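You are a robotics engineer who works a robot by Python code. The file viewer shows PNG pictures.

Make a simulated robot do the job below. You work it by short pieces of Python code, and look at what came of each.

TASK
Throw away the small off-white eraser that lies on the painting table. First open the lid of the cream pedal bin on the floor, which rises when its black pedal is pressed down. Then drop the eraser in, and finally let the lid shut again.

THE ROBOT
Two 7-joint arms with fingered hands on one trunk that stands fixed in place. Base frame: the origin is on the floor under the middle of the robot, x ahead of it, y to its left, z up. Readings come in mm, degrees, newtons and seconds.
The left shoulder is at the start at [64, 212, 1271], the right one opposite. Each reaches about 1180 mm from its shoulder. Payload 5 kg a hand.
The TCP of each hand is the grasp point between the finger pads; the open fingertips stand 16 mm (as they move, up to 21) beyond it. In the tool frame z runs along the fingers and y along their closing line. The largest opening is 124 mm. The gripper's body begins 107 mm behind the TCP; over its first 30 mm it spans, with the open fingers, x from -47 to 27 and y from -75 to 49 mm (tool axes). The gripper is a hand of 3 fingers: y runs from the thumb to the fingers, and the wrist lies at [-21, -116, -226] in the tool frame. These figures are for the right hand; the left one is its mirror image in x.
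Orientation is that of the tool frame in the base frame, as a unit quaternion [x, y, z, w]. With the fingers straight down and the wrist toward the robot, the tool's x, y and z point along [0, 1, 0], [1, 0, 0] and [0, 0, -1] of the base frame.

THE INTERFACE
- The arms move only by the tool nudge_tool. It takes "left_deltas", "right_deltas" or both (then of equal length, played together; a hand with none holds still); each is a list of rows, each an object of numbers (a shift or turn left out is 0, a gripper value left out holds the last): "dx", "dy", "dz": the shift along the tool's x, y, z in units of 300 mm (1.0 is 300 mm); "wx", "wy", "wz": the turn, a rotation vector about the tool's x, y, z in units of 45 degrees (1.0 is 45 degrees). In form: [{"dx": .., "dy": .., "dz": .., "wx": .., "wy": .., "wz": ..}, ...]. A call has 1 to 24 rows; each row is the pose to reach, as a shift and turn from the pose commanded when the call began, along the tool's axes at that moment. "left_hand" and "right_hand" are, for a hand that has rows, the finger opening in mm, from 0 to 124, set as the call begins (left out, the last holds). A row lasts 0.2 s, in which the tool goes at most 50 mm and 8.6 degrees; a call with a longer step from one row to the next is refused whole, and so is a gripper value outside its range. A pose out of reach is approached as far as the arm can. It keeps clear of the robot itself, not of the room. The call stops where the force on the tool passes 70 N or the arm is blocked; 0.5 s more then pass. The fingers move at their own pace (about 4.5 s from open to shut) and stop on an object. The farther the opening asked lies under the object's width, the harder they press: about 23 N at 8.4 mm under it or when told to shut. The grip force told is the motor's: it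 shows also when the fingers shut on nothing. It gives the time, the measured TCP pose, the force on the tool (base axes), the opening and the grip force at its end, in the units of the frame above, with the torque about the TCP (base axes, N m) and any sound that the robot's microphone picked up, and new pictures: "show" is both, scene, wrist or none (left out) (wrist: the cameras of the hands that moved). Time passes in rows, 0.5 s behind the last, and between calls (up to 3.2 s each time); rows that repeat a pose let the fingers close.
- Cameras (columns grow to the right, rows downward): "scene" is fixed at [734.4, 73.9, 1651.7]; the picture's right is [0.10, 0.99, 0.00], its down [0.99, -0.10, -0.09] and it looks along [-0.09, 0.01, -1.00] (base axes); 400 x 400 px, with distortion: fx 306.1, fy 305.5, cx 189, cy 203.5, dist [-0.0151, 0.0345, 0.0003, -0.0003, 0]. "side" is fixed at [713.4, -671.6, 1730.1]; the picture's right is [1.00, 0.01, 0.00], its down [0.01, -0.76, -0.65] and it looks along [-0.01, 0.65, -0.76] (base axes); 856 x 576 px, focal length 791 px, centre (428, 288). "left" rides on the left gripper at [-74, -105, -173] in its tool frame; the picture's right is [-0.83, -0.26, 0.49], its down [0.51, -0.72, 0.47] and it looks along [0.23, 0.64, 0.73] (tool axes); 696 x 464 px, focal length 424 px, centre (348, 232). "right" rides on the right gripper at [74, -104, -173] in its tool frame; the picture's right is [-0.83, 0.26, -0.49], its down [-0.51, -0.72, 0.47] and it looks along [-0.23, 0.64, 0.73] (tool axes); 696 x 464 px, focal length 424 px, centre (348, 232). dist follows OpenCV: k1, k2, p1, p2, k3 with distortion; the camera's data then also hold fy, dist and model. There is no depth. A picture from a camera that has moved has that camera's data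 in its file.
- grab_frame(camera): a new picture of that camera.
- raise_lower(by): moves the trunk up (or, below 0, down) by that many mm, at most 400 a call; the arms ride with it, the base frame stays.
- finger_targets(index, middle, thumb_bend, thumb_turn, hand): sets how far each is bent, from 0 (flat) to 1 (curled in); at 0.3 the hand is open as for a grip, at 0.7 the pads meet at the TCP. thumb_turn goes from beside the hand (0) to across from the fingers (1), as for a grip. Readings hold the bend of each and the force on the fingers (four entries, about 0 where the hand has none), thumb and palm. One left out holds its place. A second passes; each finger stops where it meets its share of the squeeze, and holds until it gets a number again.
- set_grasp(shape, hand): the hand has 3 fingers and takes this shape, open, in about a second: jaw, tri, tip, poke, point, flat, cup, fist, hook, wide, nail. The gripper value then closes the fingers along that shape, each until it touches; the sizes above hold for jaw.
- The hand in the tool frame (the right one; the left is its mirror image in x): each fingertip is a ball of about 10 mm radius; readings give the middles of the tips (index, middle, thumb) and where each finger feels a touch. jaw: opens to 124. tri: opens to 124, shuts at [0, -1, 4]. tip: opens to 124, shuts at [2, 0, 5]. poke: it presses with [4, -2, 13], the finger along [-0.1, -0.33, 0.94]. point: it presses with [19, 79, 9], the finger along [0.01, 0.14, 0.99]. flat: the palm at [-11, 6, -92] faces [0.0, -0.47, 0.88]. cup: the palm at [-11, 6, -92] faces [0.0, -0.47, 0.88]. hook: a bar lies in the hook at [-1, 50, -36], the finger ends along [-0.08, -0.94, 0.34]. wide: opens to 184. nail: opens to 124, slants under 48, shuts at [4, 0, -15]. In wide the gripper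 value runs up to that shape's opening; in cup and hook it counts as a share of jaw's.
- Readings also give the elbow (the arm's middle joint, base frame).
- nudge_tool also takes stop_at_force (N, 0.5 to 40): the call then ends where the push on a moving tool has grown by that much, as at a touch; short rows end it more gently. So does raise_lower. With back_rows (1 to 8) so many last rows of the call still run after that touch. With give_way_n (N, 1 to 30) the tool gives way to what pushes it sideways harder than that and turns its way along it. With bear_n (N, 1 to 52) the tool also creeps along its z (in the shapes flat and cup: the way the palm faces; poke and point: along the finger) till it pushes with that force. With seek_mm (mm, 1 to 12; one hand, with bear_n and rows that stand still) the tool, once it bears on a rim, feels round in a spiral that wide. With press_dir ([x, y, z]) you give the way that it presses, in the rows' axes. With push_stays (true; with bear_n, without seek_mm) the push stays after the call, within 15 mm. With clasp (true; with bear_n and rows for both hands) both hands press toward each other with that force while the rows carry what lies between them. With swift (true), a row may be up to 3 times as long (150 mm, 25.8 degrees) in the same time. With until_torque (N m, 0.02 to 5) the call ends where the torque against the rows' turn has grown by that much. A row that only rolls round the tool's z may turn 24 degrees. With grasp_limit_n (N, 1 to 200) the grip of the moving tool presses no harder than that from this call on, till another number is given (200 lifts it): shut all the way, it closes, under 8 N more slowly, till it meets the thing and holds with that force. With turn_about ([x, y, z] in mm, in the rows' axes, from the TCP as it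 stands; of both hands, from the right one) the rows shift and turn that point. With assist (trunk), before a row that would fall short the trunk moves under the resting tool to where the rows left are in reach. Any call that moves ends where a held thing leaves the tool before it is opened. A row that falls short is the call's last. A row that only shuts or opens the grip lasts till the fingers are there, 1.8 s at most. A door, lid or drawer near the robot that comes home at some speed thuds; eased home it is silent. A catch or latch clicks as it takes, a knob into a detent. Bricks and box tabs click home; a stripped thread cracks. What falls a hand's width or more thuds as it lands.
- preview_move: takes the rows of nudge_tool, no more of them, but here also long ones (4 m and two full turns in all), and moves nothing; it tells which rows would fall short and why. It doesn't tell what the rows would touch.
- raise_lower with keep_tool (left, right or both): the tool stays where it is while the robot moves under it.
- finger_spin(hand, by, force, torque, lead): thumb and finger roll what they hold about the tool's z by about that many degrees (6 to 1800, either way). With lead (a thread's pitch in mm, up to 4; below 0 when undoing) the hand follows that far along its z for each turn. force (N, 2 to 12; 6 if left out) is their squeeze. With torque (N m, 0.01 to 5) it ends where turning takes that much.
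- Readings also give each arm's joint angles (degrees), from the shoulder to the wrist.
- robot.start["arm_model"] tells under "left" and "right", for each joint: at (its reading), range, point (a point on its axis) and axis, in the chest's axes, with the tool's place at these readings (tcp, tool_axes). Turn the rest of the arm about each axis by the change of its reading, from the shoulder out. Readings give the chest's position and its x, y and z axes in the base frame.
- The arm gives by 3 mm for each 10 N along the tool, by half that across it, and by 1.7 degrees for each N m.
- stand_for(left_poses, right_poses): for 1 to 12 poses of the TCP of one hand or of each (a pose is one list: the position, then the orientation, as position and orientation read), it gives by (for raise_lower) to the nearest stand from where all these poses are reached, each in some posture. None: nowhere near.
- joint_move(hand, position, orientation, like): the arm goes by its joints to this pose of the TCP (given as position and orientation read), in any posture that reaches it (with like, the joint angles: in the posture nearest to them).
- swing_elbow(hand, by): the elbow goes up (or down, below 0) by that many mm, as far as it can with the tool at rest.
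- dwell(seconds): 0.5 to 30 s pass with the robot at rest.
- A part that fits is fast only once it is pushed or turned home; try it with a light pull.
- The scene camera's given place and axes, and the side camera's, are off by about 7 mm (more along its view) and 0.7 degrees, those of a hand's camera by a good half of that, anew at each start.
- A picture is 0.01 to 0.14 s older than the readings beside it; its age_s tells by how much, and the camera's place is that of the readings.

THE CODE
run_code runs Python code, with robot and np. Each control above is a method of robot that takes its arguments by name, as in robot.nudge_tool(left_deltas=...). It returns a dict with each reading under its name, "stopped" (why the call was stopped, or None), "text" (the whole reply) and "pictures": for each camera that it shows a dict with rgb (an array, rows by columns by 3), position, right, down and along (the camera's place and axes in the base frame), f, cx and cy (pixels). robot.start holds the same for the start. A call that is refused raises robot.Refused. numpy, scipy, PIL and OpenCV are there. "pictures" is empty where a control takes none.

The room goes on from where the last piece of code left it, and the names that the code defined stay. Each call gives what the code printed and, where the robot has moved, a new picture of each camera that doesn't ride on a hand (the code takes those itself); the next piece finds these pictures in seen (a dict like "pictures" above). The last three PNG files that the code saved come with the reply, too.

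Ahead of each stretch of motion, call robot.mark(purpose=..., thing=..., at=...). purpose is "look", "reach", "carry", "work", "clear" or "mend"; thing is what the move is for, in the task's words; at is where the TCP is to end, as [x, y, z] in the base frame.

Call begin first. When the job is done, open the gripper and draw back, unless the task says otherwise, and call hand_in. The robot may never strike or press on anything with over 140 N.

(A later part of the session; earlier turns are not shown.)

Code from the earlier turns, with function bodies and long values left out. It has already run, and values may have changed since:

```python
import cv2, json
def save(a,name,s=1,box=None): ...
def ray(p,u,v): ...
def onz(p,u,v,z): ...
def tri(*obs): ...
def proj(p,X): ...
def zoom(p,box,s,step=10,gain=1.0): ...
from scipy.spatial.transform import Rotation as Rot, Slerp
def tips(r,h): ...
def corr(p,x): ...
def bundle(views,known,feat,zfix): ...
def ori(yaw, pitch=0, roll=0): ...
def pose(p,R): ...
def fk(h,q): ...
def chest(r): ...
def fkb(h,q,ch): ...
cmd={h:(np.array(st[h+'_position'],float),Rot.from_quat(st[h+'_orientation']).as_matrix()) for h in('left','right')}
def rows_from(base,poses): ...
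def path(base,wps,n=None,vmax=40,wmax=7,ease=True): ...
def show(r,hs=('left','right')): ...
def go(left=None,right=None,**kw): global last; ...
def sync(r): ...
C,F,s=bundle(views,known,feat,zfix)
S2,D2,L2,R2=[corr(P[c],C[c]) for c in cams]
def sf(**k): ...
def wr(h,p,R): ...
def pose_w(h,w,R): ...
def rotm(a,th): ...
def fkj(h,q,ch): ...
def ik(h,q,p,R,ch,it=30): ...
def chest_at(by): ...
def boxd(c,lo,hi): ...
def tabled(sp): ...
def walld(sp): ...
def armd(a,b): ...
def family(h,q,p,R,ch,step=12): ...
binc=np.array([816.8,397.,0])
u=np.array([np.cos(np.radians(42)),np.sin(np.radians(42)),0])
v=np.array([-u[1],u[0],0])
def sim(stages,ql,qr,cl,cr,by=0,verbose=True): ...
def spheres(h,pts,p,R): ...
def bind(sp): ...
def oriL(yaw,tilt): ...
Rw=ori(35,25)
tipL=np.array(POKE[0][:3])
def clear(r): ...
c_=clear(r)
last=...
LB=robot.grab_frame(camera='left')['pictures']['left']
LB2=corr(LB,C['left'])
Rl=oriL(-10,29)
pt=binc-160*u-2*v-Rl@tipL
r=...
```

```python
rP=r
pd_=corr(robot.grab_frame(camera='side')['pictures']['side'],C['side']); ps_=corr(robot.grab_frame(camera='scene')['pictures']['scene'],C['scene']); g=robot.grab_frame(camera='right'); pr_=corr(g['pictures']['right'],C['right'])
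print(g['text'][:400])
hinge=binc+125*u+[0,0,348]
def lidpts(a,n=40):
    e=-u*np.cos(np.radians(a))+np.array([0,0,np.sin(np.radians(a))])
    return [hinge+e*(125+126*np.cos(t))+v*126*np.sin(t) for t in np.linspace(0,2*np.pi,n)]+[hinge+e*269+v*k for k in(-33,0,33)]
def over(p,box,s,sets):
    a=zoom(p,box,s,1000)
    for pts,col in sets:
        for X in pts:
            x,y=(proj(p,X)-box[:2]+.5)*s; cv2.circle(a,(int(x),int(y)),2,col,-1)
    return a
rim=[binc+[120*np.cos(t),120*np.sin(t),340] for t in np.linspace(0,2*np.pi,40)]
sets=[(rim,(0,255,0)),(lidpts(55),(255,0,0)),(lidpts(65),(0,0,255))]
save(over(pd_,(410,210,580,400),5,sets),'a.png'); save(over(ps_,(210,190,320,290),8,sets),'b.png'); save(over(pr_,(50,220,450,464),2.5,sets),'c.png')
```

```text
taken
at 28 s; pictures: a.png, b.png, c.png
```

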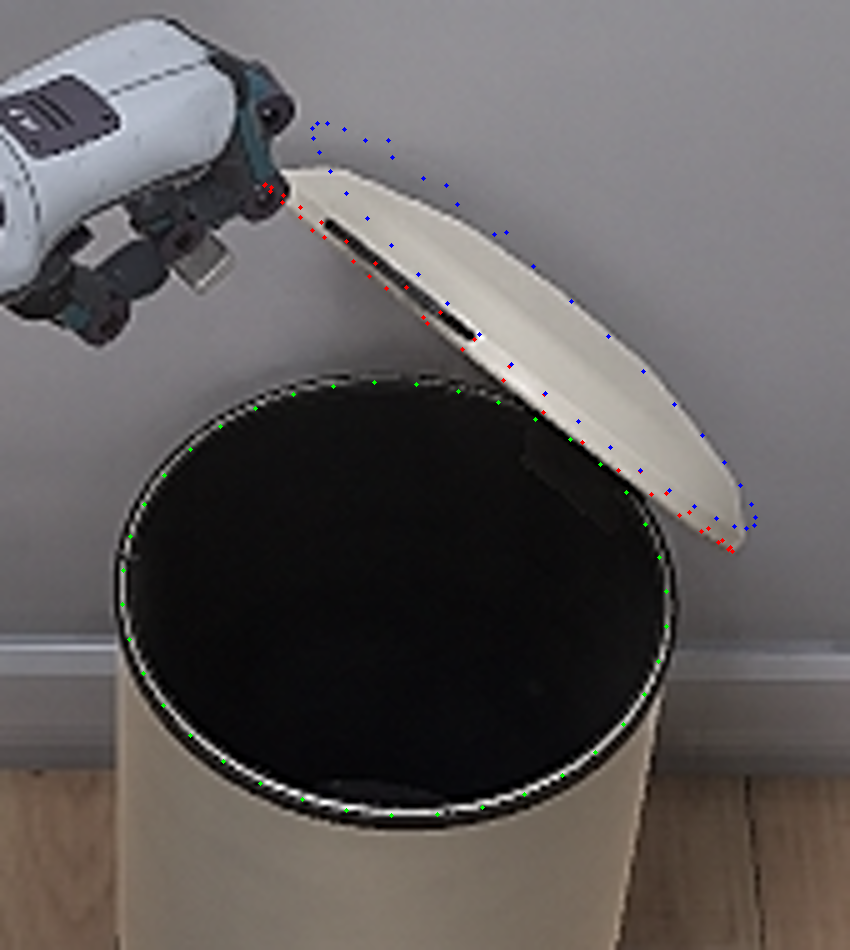

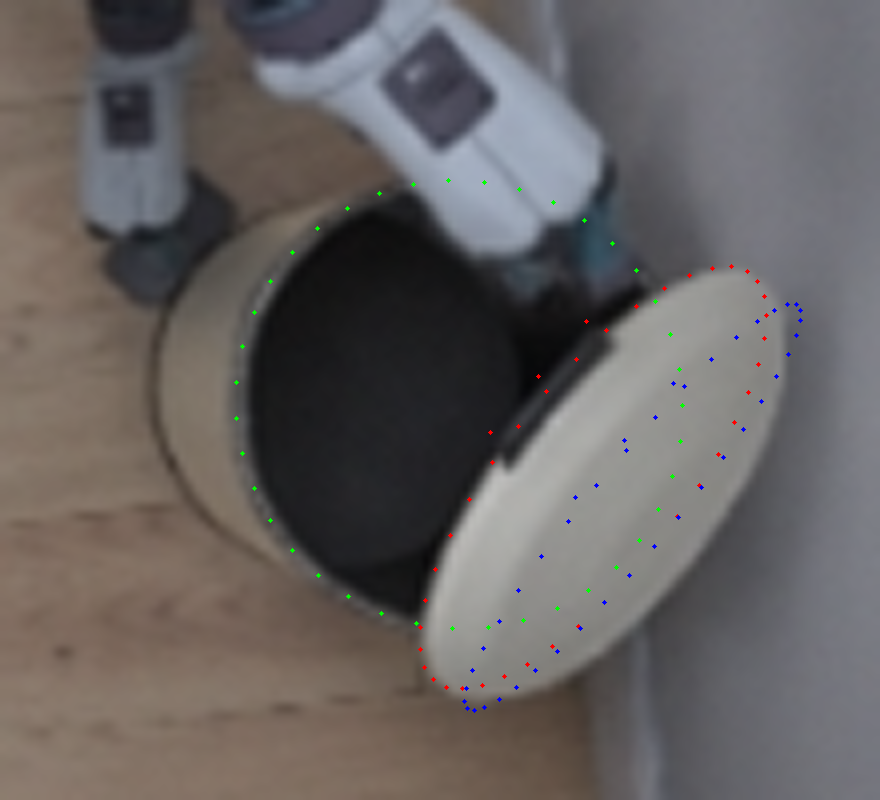

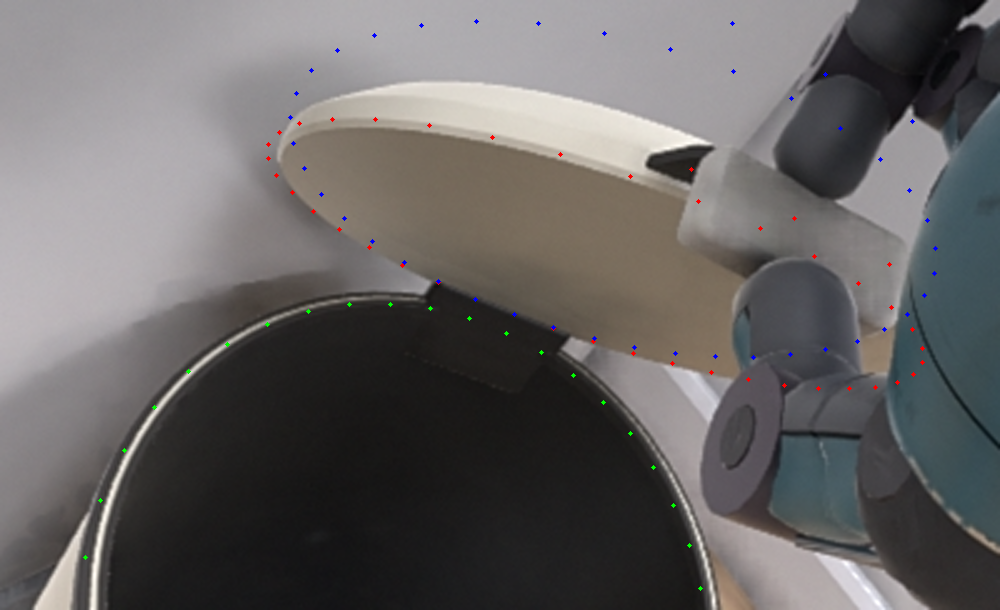

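```python
NAIL=[(5,15,-14,10),(3,-21,-16,11),(7,33,-22,12),(12,42,-45,13),(-16,41,-35,13),(18,24,-85,16),(-20,26,-85,17),(-8,-5,-115,38),(-12,-40,-145,38),(3,-45,-20,13),(6,-62,-55,17),(74,-104,-173,22),(25,-2,-13,10),(-19,-2,-13,10)]
def lidd(p,R,a):
    c=np.array([p+R@np.array(k[:3]) for k in NAIL]); rr=np.array([k[3] for k in NAIL])
    e=-u*np.cos(np.radians(a))+np.array([0,0,np.sin(np.radians(a))])
    L_=np.array([hinge+e*(125+q*np.cos(t))+v*q*np.sin(t) for q in np.linspace(0,126,10) for t in np.linspace(0,2*np.pi,50)]+[hinge+e*269+v*k for k in np.linspace(-33,33,7)])
    rm=np.array([binc+[120*np.cos(t),120*np.sin(t),343] for t in np.linspace(0,2*np.pi,100)])
    return [(np.linalg.norm(c[:,None]-X[None],axis=2)-rr[:,None]).min() for X in (L_,rm)]
ers=np.array([3,-2,-13.])
sl=spheres('left',fkj('left',rP['left_joint angles'],chest(rP))[0],*cmd['left'])
for yaw,pit in ((35,25),(30,33),(35,35)):
    Rd=ori(yaw,pit); pdp=binc-30*u+[0,0,385]-Rd@ers
    rp=path(cmd['right'],[(binc-85*u+20*v+[0,0,480],ori((35+yaw)/2,(25+pit)/2)),(pdp,Rd)],n=8)
    print(yaw,pit,pdp.round(),np.round([lidd(*x,56) for x in rp]).T)
    for q,pts in family('right',rP['right_joint angles'],pdp,Rd,chest(rP),12):
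        if pts[3][2]<620:
            sr=spheres('right',pts,pdp,Rd); print('   ',q.round(),pts[3].round(),round(tabled(sr)),round(armd(sl,sr)))
```

```text
35 25 [802. 379. 374.] [[ 52.  37.  33.  39.  46.  48.  47.  46.]
 [229. 199. 160. 122.  87.  57.  45.  41.]]
    [ 61. -21. -32.  65. -10. -30.   3.] [298. -21. 551.] 143 134
    [ 63. -18. -38.  65. -11. -31.  12.] [318. -46. 549.] 121 143
    [ 66. -14. -44.  65. -12. -32.  21.] [340. -69. 551.] 97 154
    [ 70. -11. -51.  65. -12. -33.  30.] [364. -90. 557.] 69 166
    [ 74.  -9. -58.  65. -12. -34.  39.] [ 389. -109.  567.] 42 180
    [ 78.  -7. -65.  65. -12. -35.  47.] [ 414. -125.  581.] 15 192
    [ 82.  -5. -72.  65. -11. -36.  56.] [ 440. -137.  599.] -10 202
    [ 86.  -4. -79.  65. -11. -37.  64.] [ 465. -146.  620.] -33 205
30 33 [804. 379. 375.] [[ 53.  38.  35.  41.  49.  51.  50.  49.]
 [228. 198. 158. 119.  82.  53.  41.  31.]]
    [ 57. -23. -29.  65. -27. -20.  16.] [268. -10. 545.] 160 103
    [ 59. -20. -35.  65. -30. -21.  25.] [283. -30. 541.] 146 110
    [ 61. -17. -40.  65. -32. -23.  34.] [301. -51. 539.] 131 118
    [ 64. -14. -46.  65. -34. -26.  43.] [323. -72. 541.] 108 128
    [ 68. -11. -53.  65. -34. -29.  52.] [347. -92. 547.] 84 140
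    [ 71.  -9. -60.  65. -34. -31.  60.] [ 373. -111.  556.] 58 151
    [ 76.  -7. -67.  65. -33. -34.  68.] [ 400. -126.  570.] 31 161
    [ 80.  -5. -74.  65. -31. -37.  75.] [ 427. -137.  588.] 4 171
    [ 85.  -4. -82.  65. -29. -39.  82.] [ 454. -144.  609.] -20 179
35 35 [804. 380. 375.] [[ 53.  38.  36.  42.  50.  52.  51.  51.]
 [228. 197. 157. 118.  81.  52.  39.  28.]]
    [ 57. -22. -28.  65.  -7. -16.  -6.] [269. -15. 543.] 148 108
    [ 58. -20. -31.  65. -12. -17.   4.] [280. -31. 540.] 137 113
    [ 60. -18. -35.  65. -17. -17.  14.] [292. -46. 538.] 127 119
    [ 62. -16. -40.  65. -21. -18.  24.] [306. -63. 537.] 115 126
    [ 64. -13. -45.  65. -25. -20.  33.] [322. -79. 538.] 99 135
    [ 66. -11. -50.  65. -29. -22.  43.] [340. -96. 542.] 79 144
    [ 69.  -9. -56.  65. -31. -24.  52.] [ 362. -113.  549.] 59 154
    [ 73.  -6. -62.  65. -33. -26.  61.] [ 385. -128.  560.] 40 162
    [ 77.  -5. -69.  65. -33. -28.  69.] [ 409. -141.  574.] 17 172
    [ 81.  -3. -76.  65. -33. -31.  77.] [ 435. -151.  592.] -7 174
    [ 86.  -2. -83.  65. -32. -34.  85.] [ 460. -157.  613.] -29 174
at 28 s; pictures: none, as the robot has not moved
```

```python
robot.mark(purpose='work',thing='black pedal',at=[float(x) for x in pt+[0,0,22]])
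r=go(left=[(pt+[0,0,z]+.7*v,Rl) for z in (23.5,22)],stop_at_force=7); show(r,['left']); print(r.get('heard'),clear(r))
Rd=ori(30,33); pdp=binc-30*u+[0,0,385]-Rd@ers
rp=path(cmd['right'],[(binc-88*u+20*v+[0,0,480],ori(32.5,29)),(pdp,Rd)],n=8)
if r['left_contact_force'][2]>10:
    robot.mark(purpose='carry',thing='small off-white eraser',at=[float(x) for x in pdp])
    r=go(right=rp[:4]); show(r); c_=clear(r); print(c_)
    if not r['stopped'] and c_['table']>95:
        r=go(right=rp[4:]); show(r); print(clear(r))
save(robot.grab_frame(camera='right')['pictures']['right']['rgb'],'b.png',1.5)
pd_=corr(robot.grab_frame(camera='side')['pictures']['side'],C['side']); save(over(pd_,(380,210,580,400),5,sets),'a.png')
```

```text
t 29.1 stopped None chest [115.7, -1.8, 971.4] [0.7374, 0.0005, -0.6754] [-153.0, 411.0]
left {'position': [698.4, 291.9, 34.3], 'orientation': [0.739, 0.623, 0.254, -0.002], 'contact_force': [-5.8, 2.2, 22.3], 'torque': [-0.05, -0.15, 0.01], 'gripper_width': 0.1, 'grasp_force': 0.0, 'shape': 'poke', 'bend': [0.7, 0.93, 1.0, 1.0], 'finger forces': [25.0, 0.0, 0.0, 0.0, 0.0, 0.0], 'fingertips': [[-4.2, 0.9, 3.4], [12.9, -3.6, -56.9], [-9.0, -5.3, -49.6]], 'touch': [[-8.0, 7.1, 14.1], None, None], 'joint angles': [44.7, 15.3, -23.5, 55.8, -85.8, -18.0, 89.9], 'elbow': [183.5, 322.2, 493.8]}
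None {'table': 154, 'wallL': 152, 'wallR': 156, 'arms': 166, 'binL': 8, 'binR': 228}
t 31.1 stopped None chest [115.8, -1.8, 971.0] [0.7372, 0.0006, -0.6757] [-153.0, 411.0]
left {'position': [697.3, 292.9, 33.7], 'orientation': [0.739, 0.623, 0.254, -0.002], 'contact_force': [-7.0, 2.4, 23.8], 'torque': [-0.09, -0.2, -0.01], 'gripper_width': 0.1, 'grasp_force': 0.1, 'shape': 'poke', 'bend': [0.7, 0.93, 1.0, 1.0], 'finger forces': [23.5, 0.0, 0.1, 0.0, 0.0, 0.0], 'fingertips': [[-4.7, 1.9, 3.7], [12.9, -3.6, -56.9], [-9.0, -5.3, -49.6]], 'touch': [[-7.9, 7.6, 13.8], None, None], 'joint angles': [44.6, 15.4, -23.4, 55.9, -85.7, -18.0, 89.8], 'elbow': [182.3, 325.9, 494.1]}
right {'position': [736.4, 354.5, 475.8], 'orientation': [0.465, 0.848, 0.221, 0.121], 'contact_force': [0.7, 0.6, -0.4], 'torque': [-0.03, 0.01, -0.01], 'gripper_width': 13.3, 'grasp_force': 5.7, 'shape': 'nail', 'bend': [0.74, 1.0, 0.5, 1.0], 'finger forces': [5.5, 0.0, 0.0, 0.0, 5.4, 0.0], 'fingertips': [[4.9, 15.6, -13.5], [-13.1, -2.5, -71.8], [2.9, -21.2, -15.7]], 'touch': [[2.8, 7.5, -11.8], None, [2.7, -12.4, -15.7]], 'joint angles': [63.6, -6.4, -52.8, 89.0, -16.7, -46.3, 31.7], 'elbow': [320.6, -127.8, 524.0]}
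{'table': 84, 'wallL': 151, 'wallR': 163, 'arms': 187, 'binL': 8, 'binR': 103}
at 31 s; pictures: scene, side, b.png, a.png
```

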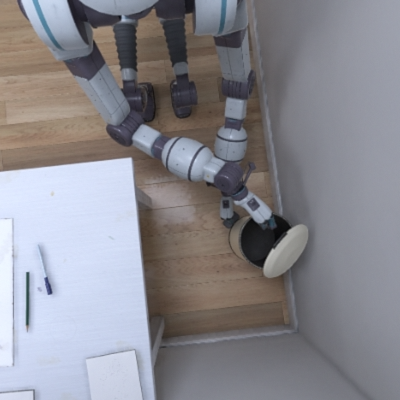

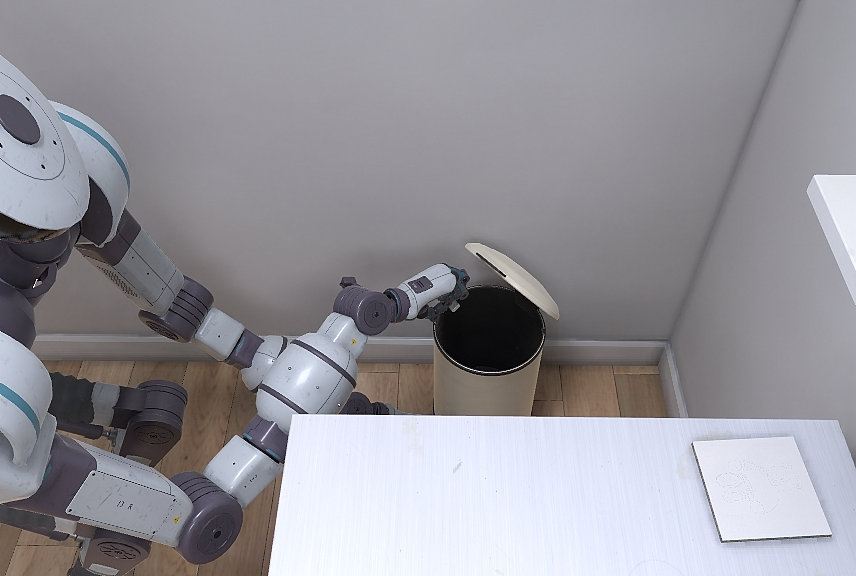

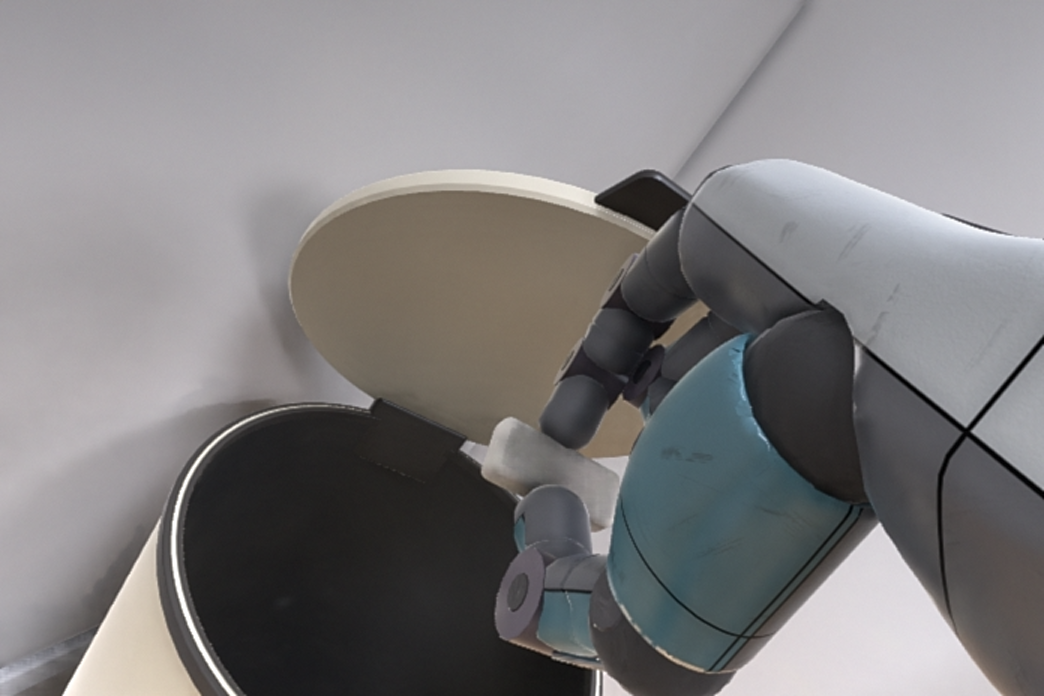

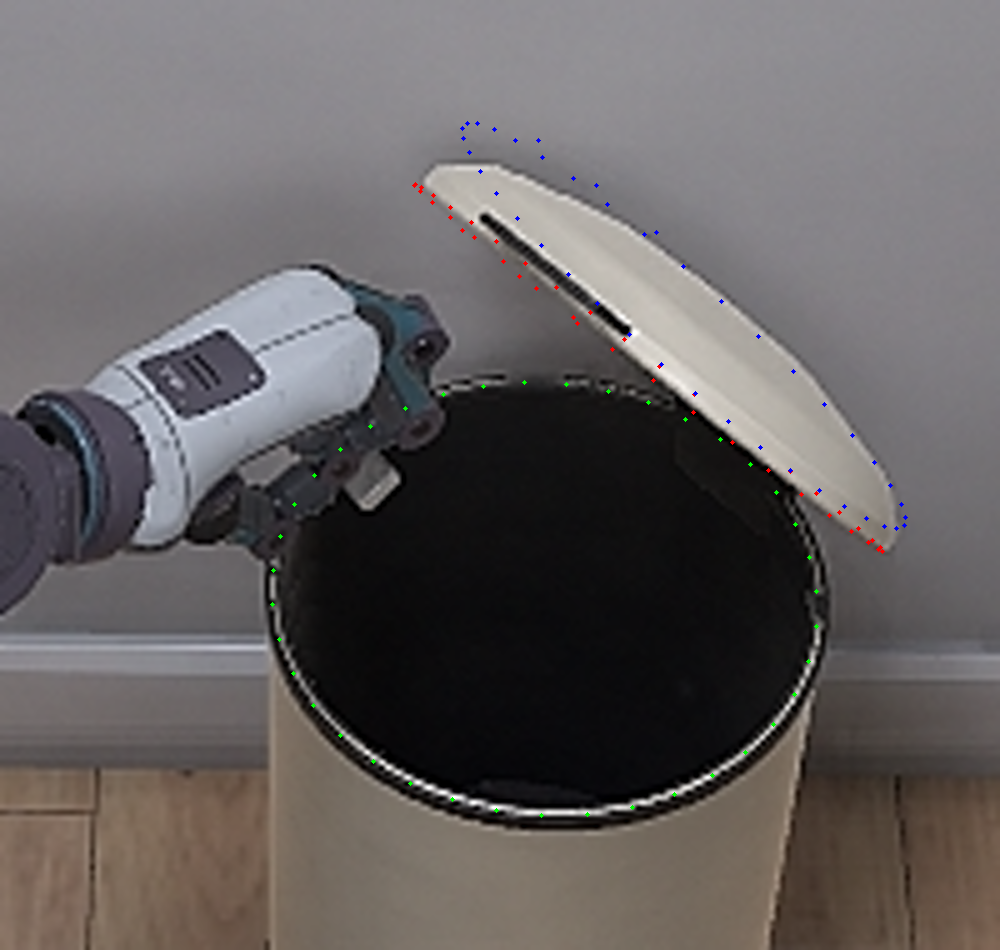

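```python
rM=r
save(zoom(seen['scene'],(120,150,200,225),12,10,1.3),'a.png')
for uv in [(151,198.5),(152,208.5),(163,317),(164.5,326)]: print(uv,onz(S2,*uv,0).round())
for uv in [(589,120),(609,110),(577,110)]: print('far leg',onz(L2,*uv,0).round())
def tabled(sp):
    c,rr=sp
    return min((boxd(c,[503,-1500,715],[1270,-82,758])-rr).min(),(boxd(c,[535,-1500,630],[1250,-112,730])-rr).min(),(boxd(c,[540,-180,0],[605,-115,730])-rr).min())
for yaw,pit,du,dv,z in ((30,33,-30,0,385),(28,35,-45,15,395),(28,42,-45,15,400),(20,38,-40,20,400)):
    Rd=ori(yaw,pit); pdp=binc+du*u+dv*v+[0,0,z]-Rd@ers
    rp=path(cmd['right'],[(pdp,Rd)],n=4)
    print(yaw,pit,pdp.round(),np.round([lidd(*x,56) for x in rp]).T)
    for q,pts in family('right',rM['right_joint angles'],pdp,Rd,chest(rM),12):
        if pts[3][2]<660 and q[1]>-14:
            sr=spheres('right',pts,pdp,Rd); print('   ',q.round(),pts[3].round(),round(tabled(sr)),round(armd(sl,sr)))
```

```text
(151, 198.5) [ 546. -120.    0.]
(152, 208.5) [ 602. -120.    0.]
(163, 317) [1182. -119.    0.]
(164.5, 326) [1229. -116.    0.]
far leg [1173. -118.    0.]
far leg [1167. -176.    0.]
far leg [1230. -117.    0.]
30 33 [804. 379. 375.] [[45. 46. 48. 49.]
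 [99. 66. 45. 31.]]
    [ 67. -11. -53.  65. -34. -28.  52.] [346. -92. 546.] 109 140
    [ 71.  -9. -59.  65. -34. -31.  60.] [ 372. -110.  556.] 83 150
    [ 75.  -7. -67.  65. -33. -34.  68.] [ 399. -125.  570.] 56 160
    [ 80.  -5. -74.  65. -31. -37.  75.] [ 426. -137.  587.] 30 171
    [ 85.  -4. -82.  65. -29. -39.  82.] [ 453. -144.  609.] 6 179
    [ 89.  -4. -89.  65. -27. -42.  89.] [ 478. -147.  633.] -18 179
    [ 94.  -4. -97.  65. -24. -44.  96.] [ 500. -145.  660.] -40 179
28 35 [783. 380. 385.] [[ 46.  50.  55.  57.]
 [101.  69.  43.  34.]]
    [ 64. -12. -52.  69. -41. -30.  54.] [319. -90. 534.] 131 121
    [ 68.  -9. -59.  69. -40. -34.  62.] [ 348. -110.  542.] 104 131
    [ 72.  -6. -66.  69. -38. -37.  69.] [ 378. -127.  555.] 77 141
    [ 77.  -5. -73.  69. -36. -40.  76.] [ 408. -140.  573.] 48 152
    [ 82.  -4. -81.  69. -34. -44.  83.] [ 437. -149.  594.] 21 161
    [ 87.  -3. -88.  69. -31. -46.  89.] [ 465. -152.  619.] -4 161
    [ 92.  -3. -96.  69. -27. -49.  96.] [ 490. -151.  646.] -30 161
28 42 [784. 380. 392.] [[ 46.  51.  56.  58.]
 [101.  69.  44.  31.]]
    [ 62. -12. -50.  68. -59. -25.  68.] [303. -89. 527.] 139 105
    [ 66.  -9. -58.  68. -57. -29.  75.] [ 332. -110.  534.] 113 114
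    [ 70.  -6. -65.  68. -54. -34.  81.] [ 363. -128.  546.] 87 125
    [ 75.  -5. -73.  68. -51. -38.  86.] [ 393. -141.  563.] 61 135
    [ 80.  -3. -80.  68. -47. -42.  92.] [ 423. -150.  583.] 33 139
    [ 85.  -3. -88.  68. -44. -46.  97.] [ 452. -154.  606.] 8 139
    [ 90.  -3. -96.  68. -40. -50. 103.] [ 478. -153.  632.] -18 139
20 38 [784. 386. 391.] [[ 45.  47.  50.  52.]
 [101.  71.  46.  36.]]
    [ 65. -13. -56.  66. -55. -38.  72.] [324. -76. 541.] 143 101
    [ 69. -11. -64.  66. -51. -43.  77.] [355. -94. 550.] 111 111
    [ 74.  -9. -71.  66. -47. -47.  82.] [ 386. -108.  565.] 79 121
    [ 79.  -7. -79.  66. -42. -51.  87.] [ 416. -118.  584.] 49 131
    [ 84.  -7. -86.  66. -37. -54.  93.] [ 444. -122.  606.] 19 140
    [ 89.  -7. -94.  66. -32. -57.  98.] [ 471. -122.  631.] -11 140
    [  94.   -7. -101.   66.  -27.  -60.  103.] [ 494. -118.  659.] -34 140
at 31 s; pictures: a.png
```

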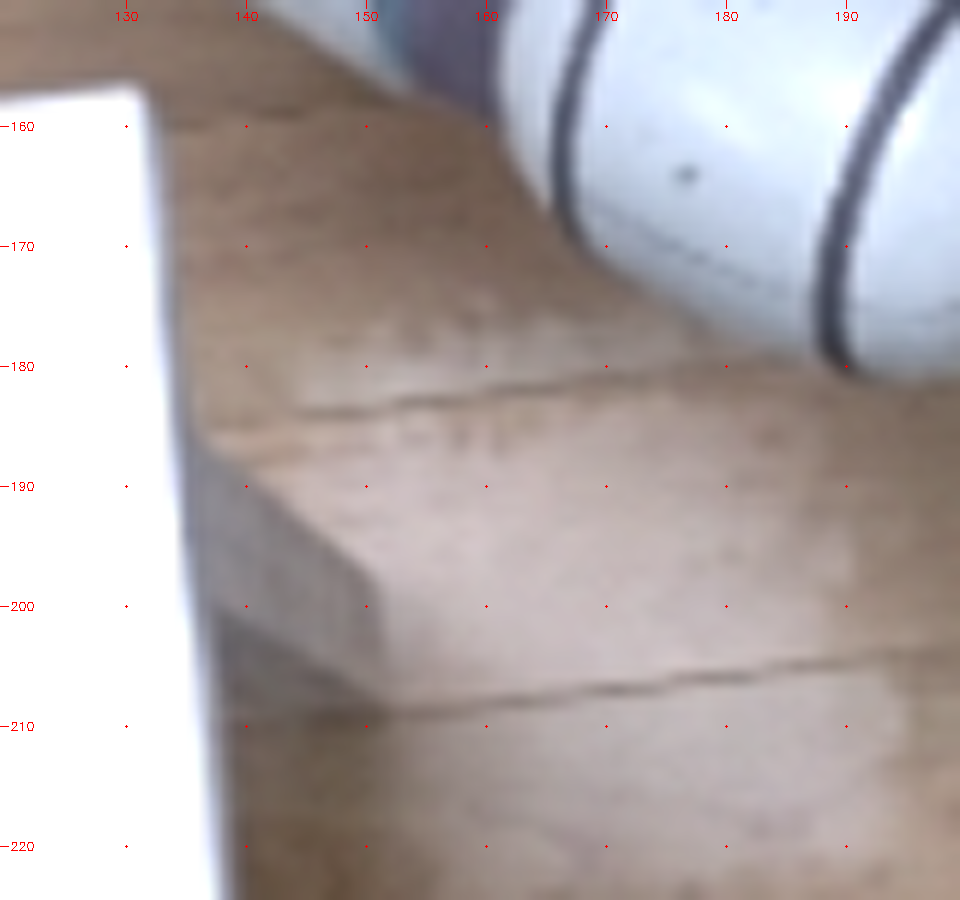

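```python
Rd=ori(30,37); pdp=binc-45*u+10*v+[0,0,393]-Rd@ers
robot.mark(purpose='carry',thing='small off-white eraser',at=[float(x) for x in pdp])
r=go(right=path(cmd['right'],[(pdp,Rd)],n=4),show='wrist'); show(r); print(clear(r))
e_=np.array(r['right_position'])+Rot.from_quat(r['right_orientation']).as_matrix()@ers; print('eraser from mouth centre',(e_-binc).round())
save(r['pictures']['right']['rgb'],'b.png',1.5)
pd_=corr(robot.grab_frame(camera='side')['pictures']['side'],C['side']); save(over(pd_,(380,210,580,400),5,sets[:1]),'a.png')
```

```text
t 33.1 stopped None chest [115.7, -1.8, 971.6] [0.7375, 0.0005, -0.6753] [-153.0, 411.0]
left {'position': [697.0, 291.5, 32.0], 'orientation': [0.74, 0.623, 0.252, -0.002], 'contact_force': [-8.7, 1.0, 22.0], 'torque': [-0.08, -0.19, 0.01], 'gripper_width': 0.1, 'grasp_force': 0.0, 'shape': 'poke', 'bend': [0.69, 0.93, 1.0, 1.0], 'finger forces': [22.9, 0.0, 0.0, 0.0, 0.0, 0.1], 'fingertips': [[-4.0, 4.8, 5.3], [12.9, -3.6, -56.9], [-9.2, -4.8, -49.6]], 'touch': [[-7.5, 10.1, 15.1], None, None], 'joint angles': [44.6, 15.4, -23.6, 55.8, -86.1, -18.0, 90.4], 'elbow': [182.3, 325.9, 494.1]}
right {'position': [786.8, 374.4, 383.7], 'orientation': [0.474, 0.821, 0.277, 0.157], 'contact_force': [0.6, -0.3, 0.0], 'torque': [0.01, 0.01, 0.02], 'gripper_width': 13.3, 'grasp_force': 6.4, 'shape': 'nail', 'bend': [0.74, 1.0, 0.5, 1.0], 'finger forces': [5.4, 0.0, 0.0, 0.0, 5.5, 0.0], 'fingertips': [[4.9, 15.6, -13.5], [-13.1, -2.5, -71.8], [2.9, -21.2, -15.7]], 'touch': [[4.3, 8.5, -12.2], None, [2.8, -12.9, -14.8]], 'joint angles': [69.8, -6.2, -62.0, 68.4, -42.0, -31.4, 68.1], 'elbow': [364.7, -127.3, 544.0]}
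{'table': 81, 'wallL': 152, 'wallR': 147, 'arms': 141, 'binL': 9, 'binR': 10}
eraser from mouth centre [-40. -25. 393.]
at 33 s; pictures: scene, side, b.png, a.png
```

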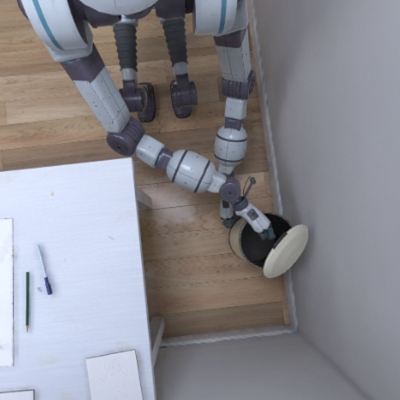

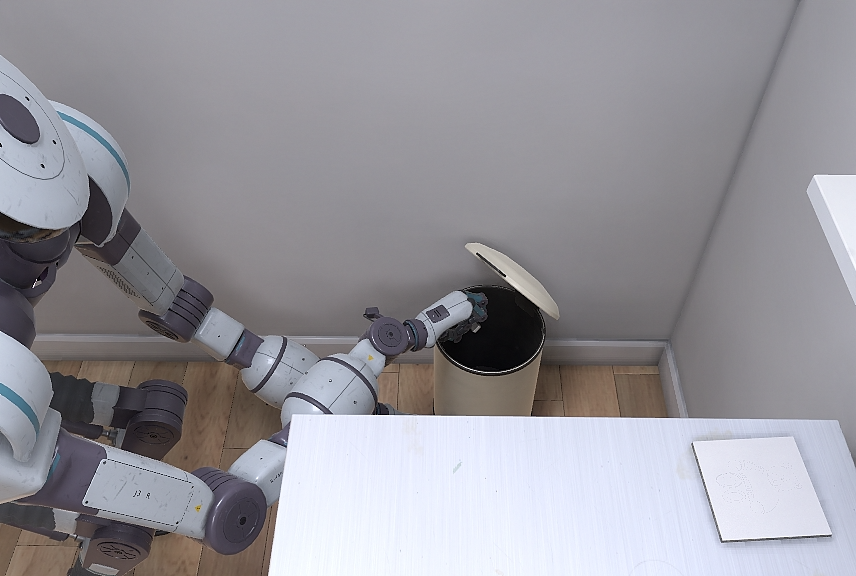

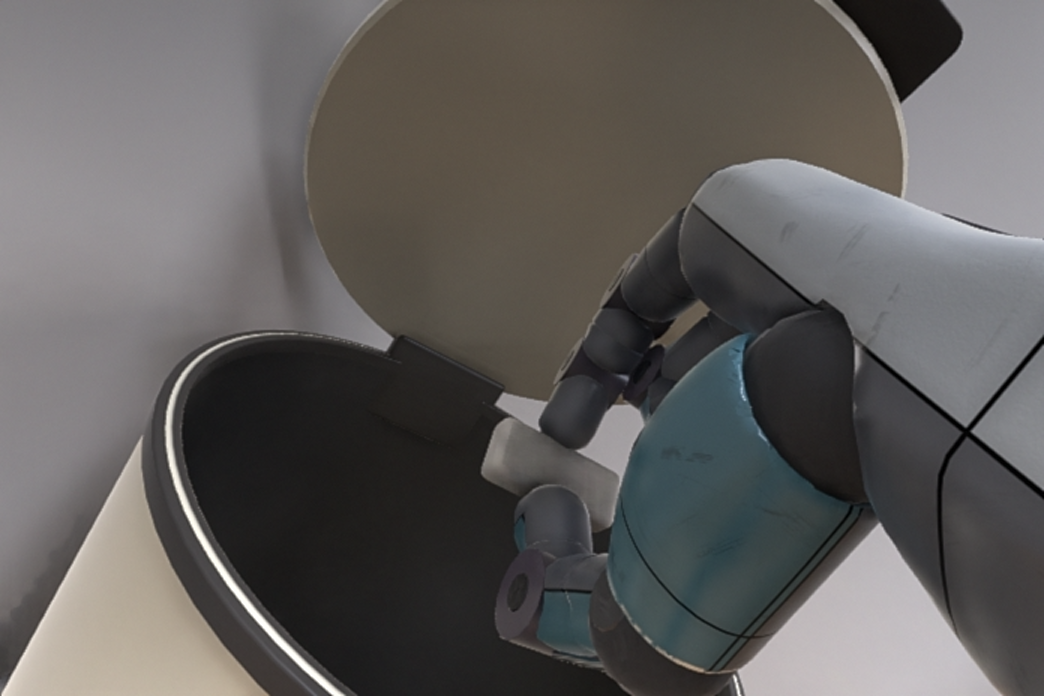

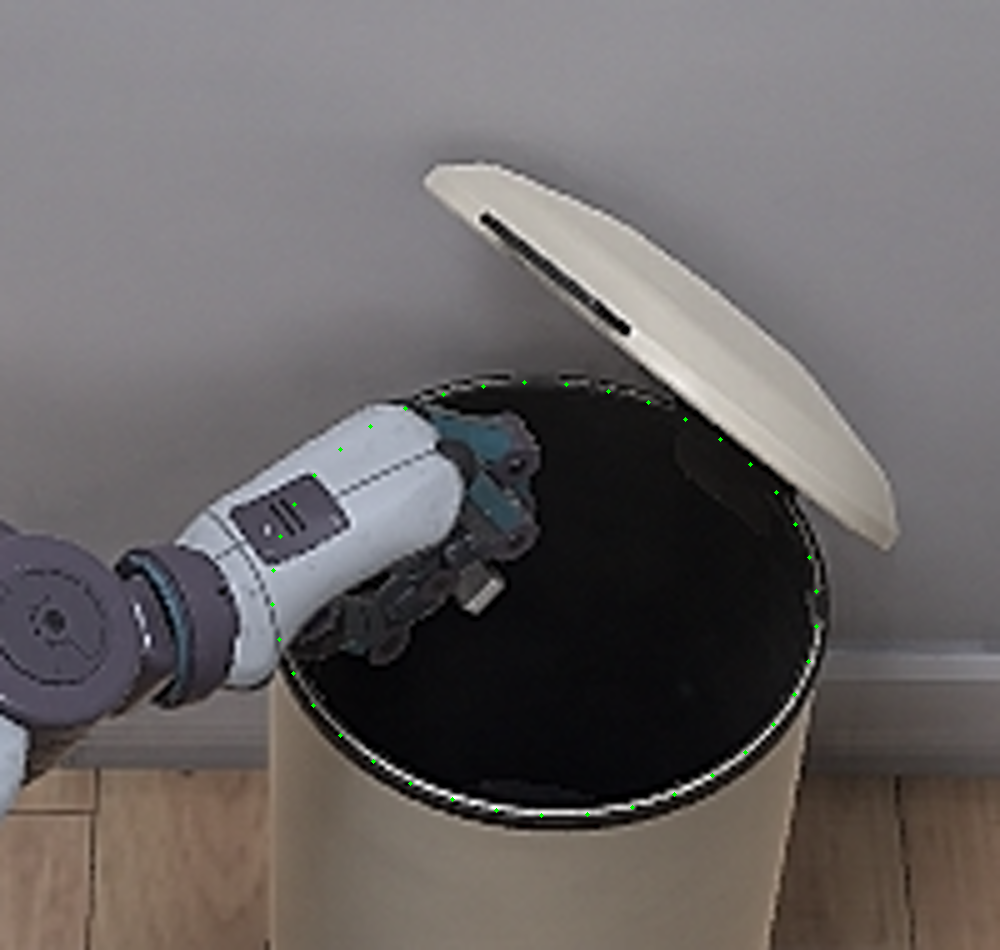

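```python
robot.mark(purpose='clear',thing='small off-white eraser',at=[float(x) for x in pdp])
r=go(right=[cmd['right']],right_hand=46,show='wrist'); show(r); print(r.get('heard'),clear(r))
save(r['pictures']['right']['rgb'],'b.png',1.5)
pd_=corr(robot.grab_frame(camera='side')['pictures']['side'],C['side']); save(over(pd_,(380,210,580,400),4,[]),'a.png')
ps_=corr(robot.grab_frame(camera='scene')['pictures']['scene'],C['scene']); save(over(ps_,(210,190,320,290),7,[]),'c.png')
```

```text
t 34.8 stopped None chest [115.7, -1.8, 971.6] [0.7375, 0.0005, -0.6753] [-153.0, 411.0]
left {'position': [697.1, 291.5, 32.0], 'orientation': [0.74, 0.623, 0.252, -0.002], 'contact_force': [-8.9, 1.7, 22.2], 'mean force': [-8.57, 1.37, 22.49], 'torque': [-0.07, -0.19, -0.03], 'gripper_width': 0.1, 'grasp_force': 0.1, 'shape': 'poke', 'bend': [0.69, 0.93, 1.0, 1.0], 'finger forces': [22.8, 0.0, 0.0, 0.1, 0.0, 0.0], 'fingertips': [[-4.0, 4.8, 5.3], [12.9, -3.6, -56.9], [-9.2, -4.8, -49.6]], 'touch': [[-6.9, 9.9, 15.3], None, None], 'joint angles': [44.6, 15.4, -23.7, 55.8, -86.2, -18.0, 90.4], 'elbow': [182.3, 325.9, 494.1]}
right {'position': [786.7, 374.4, 383.7], 'orientation': [0.474, 0.821, 0.277, 0.157], 'contact_force': [-0.1, -0.2, 0.8], 'mean force': [0.23, 0.12, 0.07], 'torque': [-0.01, -0.03, 0.03], 'gripper_width': 46.8, 'grasp_force': 0.1, 'shape': 'nail', 'bend': [0.65, 0.93, 0.45, 1.0], 'finger forces': [0.1, 0.0, 0.1, 0.1, 0.0, 0.0], 'fingertips': [[5.1, 33.5, -14.1], [-13.0, -3.7, -57.0], [3.8, -35.1, -17.2]], 'joint angles': [69.8, -6.2, -62.0, 68.4, -42.0, -31.4, 68.1], 'elbow': [364.7, -127.3, 544.0]}
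thud {'table': 81, 'wallL': 152, 'wallR': 147, 'arms': 141, 'binL': 9, 'binR': 10}
at 35 s; pictures: scene, side, b.png, a.png, c.png
```

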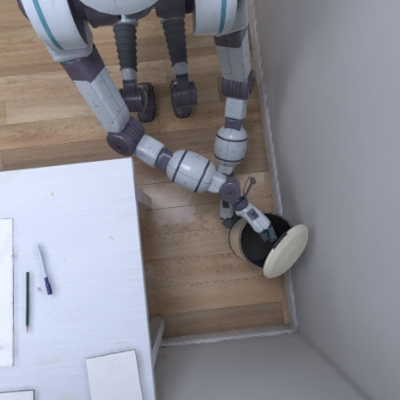

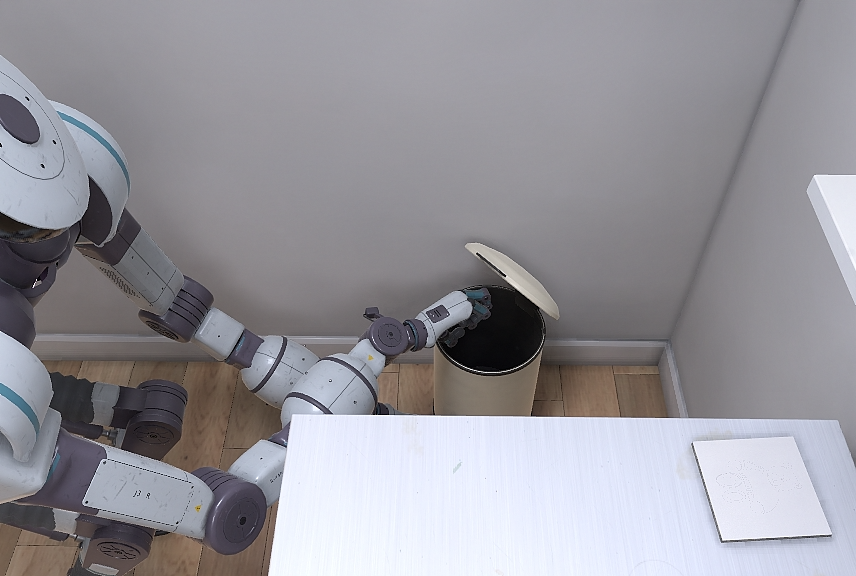

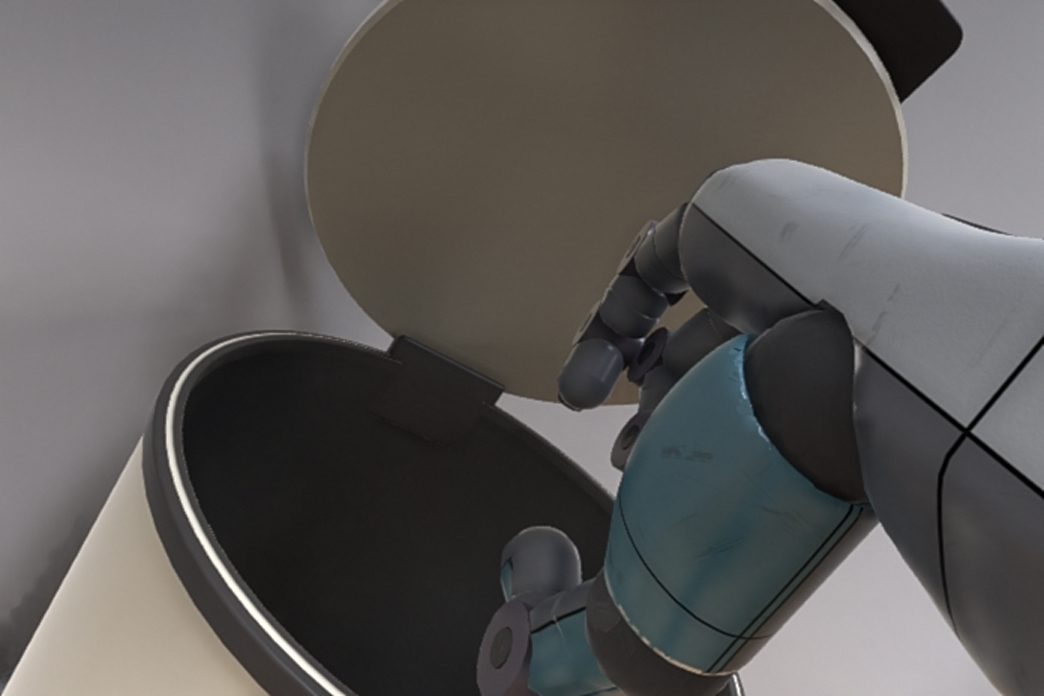

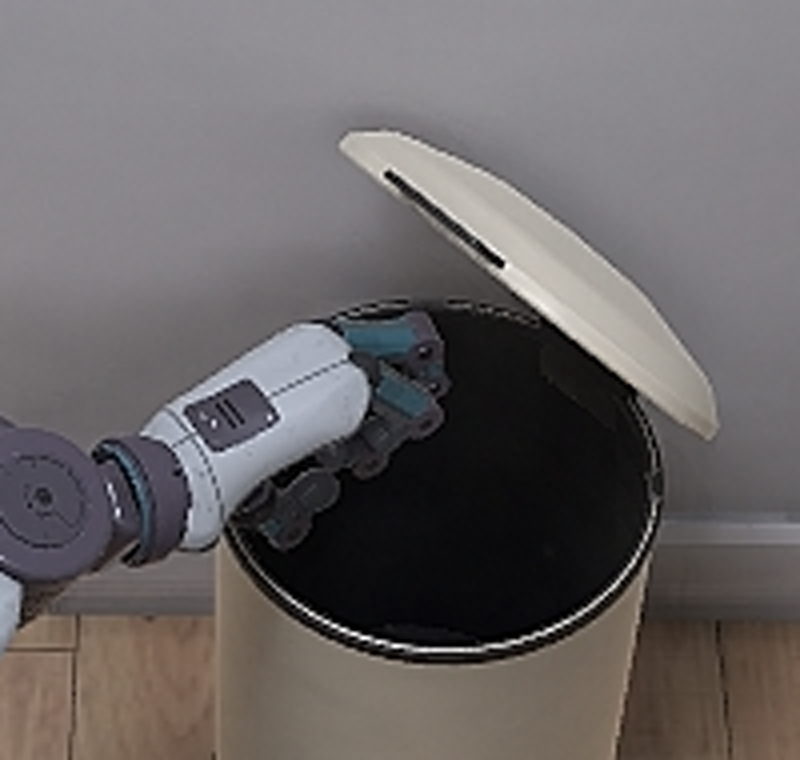

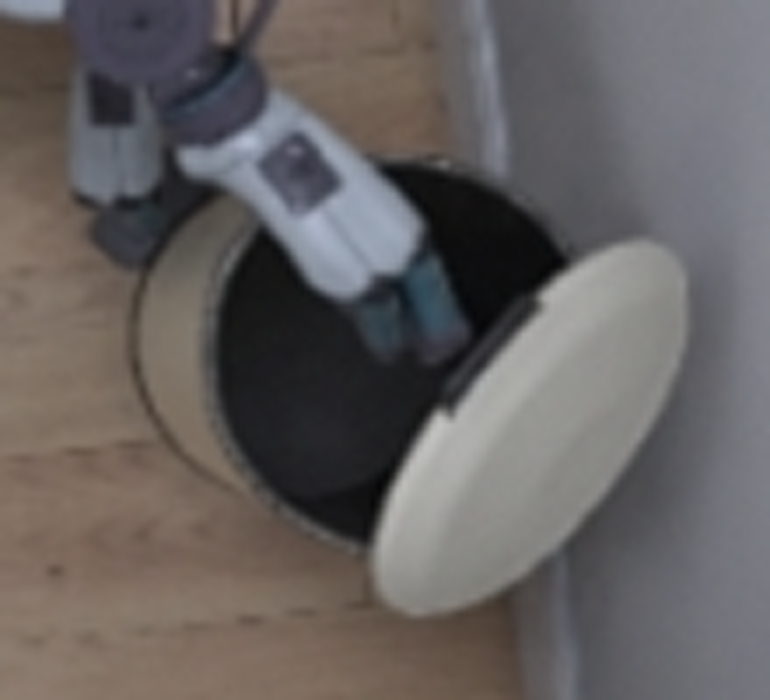

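```python
rD=r
NAIL[0]=(5,34,-14,10);NAIL[1]=(4,-35,-17,11);NAIL[2]=(7,47,-28,12);NAIL[3]=(12,52,-50,13);NAIL[9]=(3,-57,-25,13);NAIL[10]=(6,-68,-58,17)
for tgt,yaw,pit in (([640,325,505],22,30),([630,340,500],15,30),([650,320,520],30,33)):
    Ro=ori(yaw,pit); tgt=np.array(tgt,float)
    rp=path(cmd['right'],[(pdp-35*u+[0,0,42],ori(29,35)),(tgt,Ro)],n=8)
    c=np.array([tgt+Ro@np.array(k[:3]) for k in NAIL])-hinge
    print(tgt,np.round([lidd(*x,56) for x in rp]).T,'sweep',(np.hypot(c@u,c[:,2])-[k[3] for k in NAIL]).min()-270)
    for k in (3,7):
      for q,pts in family('right',rD['right_joint angles'],*rp[k],chest(rD),14):
        if pts[3][2]<640 and q[1]>-8:
            sr=spheres('right',pts,*rp[k]); print('   ',k,q.round(),pts[3].round(),round(tabled(sr)),round(armd(sl,sr)))
```

```text
[640. 325. 505.] [[ 50.  52.  55.  62.  74.  94. 110. 119.]
 [ 27.  44.  71.  98. 123. 150. 170. 180.]] sweep 57.68809178913398
    3 [ 57.  -8. -50.  89. -31. -41.  38.] [ 268. -120.  508.] 137 151
    3 [ 62.  -4. -57.  89. -30. -45.  47.] [ 309. -151.  517.] 109 163
    3 [ 68.  -0. -64.  89. -29. -49.  56.] [ 352. -177.  534.] 79 175
    3 [ 75.   2. -72.  89. -28. -53.  65.] [ 395. -197.  558.] 44 182
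    3 [ 81.   4. -80.  89. -25. -56.  73.] [ 436. -209.  588.] 14 182
    3 [ 88.   4. -88.  89. -23. -59.  81.] [ 475. -215.  624.] -14 182
    7 [ 55.  -4. -59. 103. -34. -61.  43.] [ 254. -145.  500.] 166 145
    7 [ 62.  -1. -66. 103. -31. -66.  51.] [ 307. -173.  514.] 135 162
    7 [ 70.   2. -73. 103. -28. -70.  59.] [ 358. -195.  536.] 97 172
    7 [ 77.   4. -80. 103. -25. -74.  67.] [ 408. -209.  567.] 60 172
    7 [ 85.   5. -87. 103. -21. -77.  75.] [ 454. -216.  604.] 10 172
[630. 340. 500.] [[ 50.  52.  55.  62.  74.  95. 112. 122.]
 [ 27.  45.  71.  99. 122. 148. 167. 177.]] sweep 53.21663475705748
    3 [ 61.  -5. -56.  88. -34. -47.  49.] [ 299. -139.  515.] 124 154
    3 [ 67.  -2. -64.  88. -32. -51.  57.] [ 343. -166.  530.] 92 166
    3 [ 73.   1. -71.  88. -30. -55.  65.] [ 387. -186.  553.] 57 179
    3 [ 80.   3. -79.  88. -27. -58.  73.] [ 429. -200.  583.] 26 181
    3 [ 87.   3. -87.  88. -24. -61.  81.] [ 469. -206.  618.] -7 181
    7 [ 59.  -6. -65. 100. -40. -69.  54.] [ 276. -131.  508.] 182 119
    7 [ 66.  -3. -72. 100. -36. -75.  61.] [ 329. -153.  526.] 136 135
    7 [ 73.  -1. -79. 100. -31. -79.  68.] [ 380. -167.  551.] 85 143
    7 [ 81.  -0. -85. 100. -26. -83.  75.] [ 428. -176.  584.] 37 143
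    7 [ 88.  -0. -92. 100. -21. -86.  83.] [ 471. -177.  622.] -10 143
[650. 320. 520.] [[ 50.  52.  55.  61.  73.  90. 105. 115.]
 [ 27.  44.  71. 100. 127. 156. 178. 189.]] sweep 64.60627665315644
    3 [ 58.  -6. -51.  89. -28. -40.  37.] [ 277. -134.  508.] 122 160
    3 [ 63.  -2. -58.  89. -28. -43.  47.] [ 317. -164.  519.] 96 171
    3 [ 69.   1. -65.  89. -28. -47.  56.] [ 359. -188.  537.] 67 181
    3 [ 76.   3. -73.  89. -27. -50.  64.] [ 401. -207.  562.] 33 181
    3 [ 82.   5. -81.  89. -25. -53.  73.] [ 442. -219.  593.] 3 181
    3 [ 89.   6. -89.  89. -23. -56.  81.] [ 479. -224.  629.] -20 181
    7 [ 53.  -3. -54. 106. -26. -52.  32.] [ 240. -155.  495.] 150 170
    7 [ 60.   1. -60. 106. -25. -55.  41.] [ 289. -188.  506.] 119 187
    7 [ 67.   4. -67. 106. -25. -59.  50.] [ 339. -214.  526.] 89 196
    7 [ 74.   7. -74. 106. -23. -62.  58.] [ 388. -234.  554.] 59 196
    7 [ 81.   8. -81. 106. -21. -65.  67.] [ 434. -246.  588.] 24 196
    7 [ 89.   9. -89. 106. -19. -68.  75.] [ 477. -251.  628.] -17 196
at 35 s; pictures: none, as the robot has not moved
```

```python
Ro=ori(20,30); tgt=np.array([635,330,503.])
robot.mark(purpose='clear',thing='cream pedal bin',at=[float(x) for x in tgt])
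r=go(right=path(cmd['right'],[(pdp-35*u+[0,0,42],ori(28,35)),(tgt,Ro)],n=7)); show(r); print(r.get('heard'),clear(r))
ps_=corr(robot.grab_frame(camera='scene')['pictures']['scene'],C['scene']); save(zoom(ps_,(200,180,320,290),8,10,1.5),'c.png')
```

```text
t 37.2 stopped None chest [115.8, -1.7, 971.1] [0.7372, 0.0004, -0.6756] [-153.0, 411.0]
left {'position': [696.2, 291.1, 33.8], 'orientation': [0.74, 0.623, 0.253, -0.001], 'contact_force': [-6.1, 0.9, 21.0], 'torque': [-0.08, -0.19, -0.02], 'gripper_width': 0.1, 'grasp_force': 0.0, 'shape': 'poke', 'bend': [0.69, 0.93, 1.0, 1.0], 'finger forces': [22.1, 0.0, 0.1, 0.0, 0.0, 0.1], 'fingertips': [[-4.0, 4.8, 5.3], [12.9, -3.6, -56.9], [-9.2, -4.8, -49.6]], 'touch': [[-6.7, 9.8, 15.4], None, None], 'joint angles': [44.6, 15.4, -23.6, 55.8, -86.1, -18.0, 90.3], 'elbow': [180.0, 328.0, 495.2]}
right {'position': [633.4, 331.1, 502.9], 'orientation': [0.555, 0.79, 0.215, 0.151], 'contact_force': [-0.3, 0.0, 0.0], 'torque': [-0.04, -0.01, 0.01], 'gripper_width': 46.8, 'grasp_force': 0.1, 'shape': 'nail', 'bend': [0.65, 0.93, 0.45, 1.0], 'finger forces': [0.0, 0.0, 0.0, 0.0, 0.1, 0.0], 'fingertips': [[5.1, 33.5, -14.1], [-13.0, -3.7, -57.0], [3.8, -35.1, -17.2]], 'joint angles': [67.0, 0.2, -71.8, 102.6, -32.0, -70.7, 59.0], 'elbow': [340.0, -182.0, 525.8]}
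None {'table': 118, 'wallL': 151, 'wallR': 186, 'arms': 158, 'binL': 10, 'binR': 142}
at 37 s; pictures: scene, side, c.png
```

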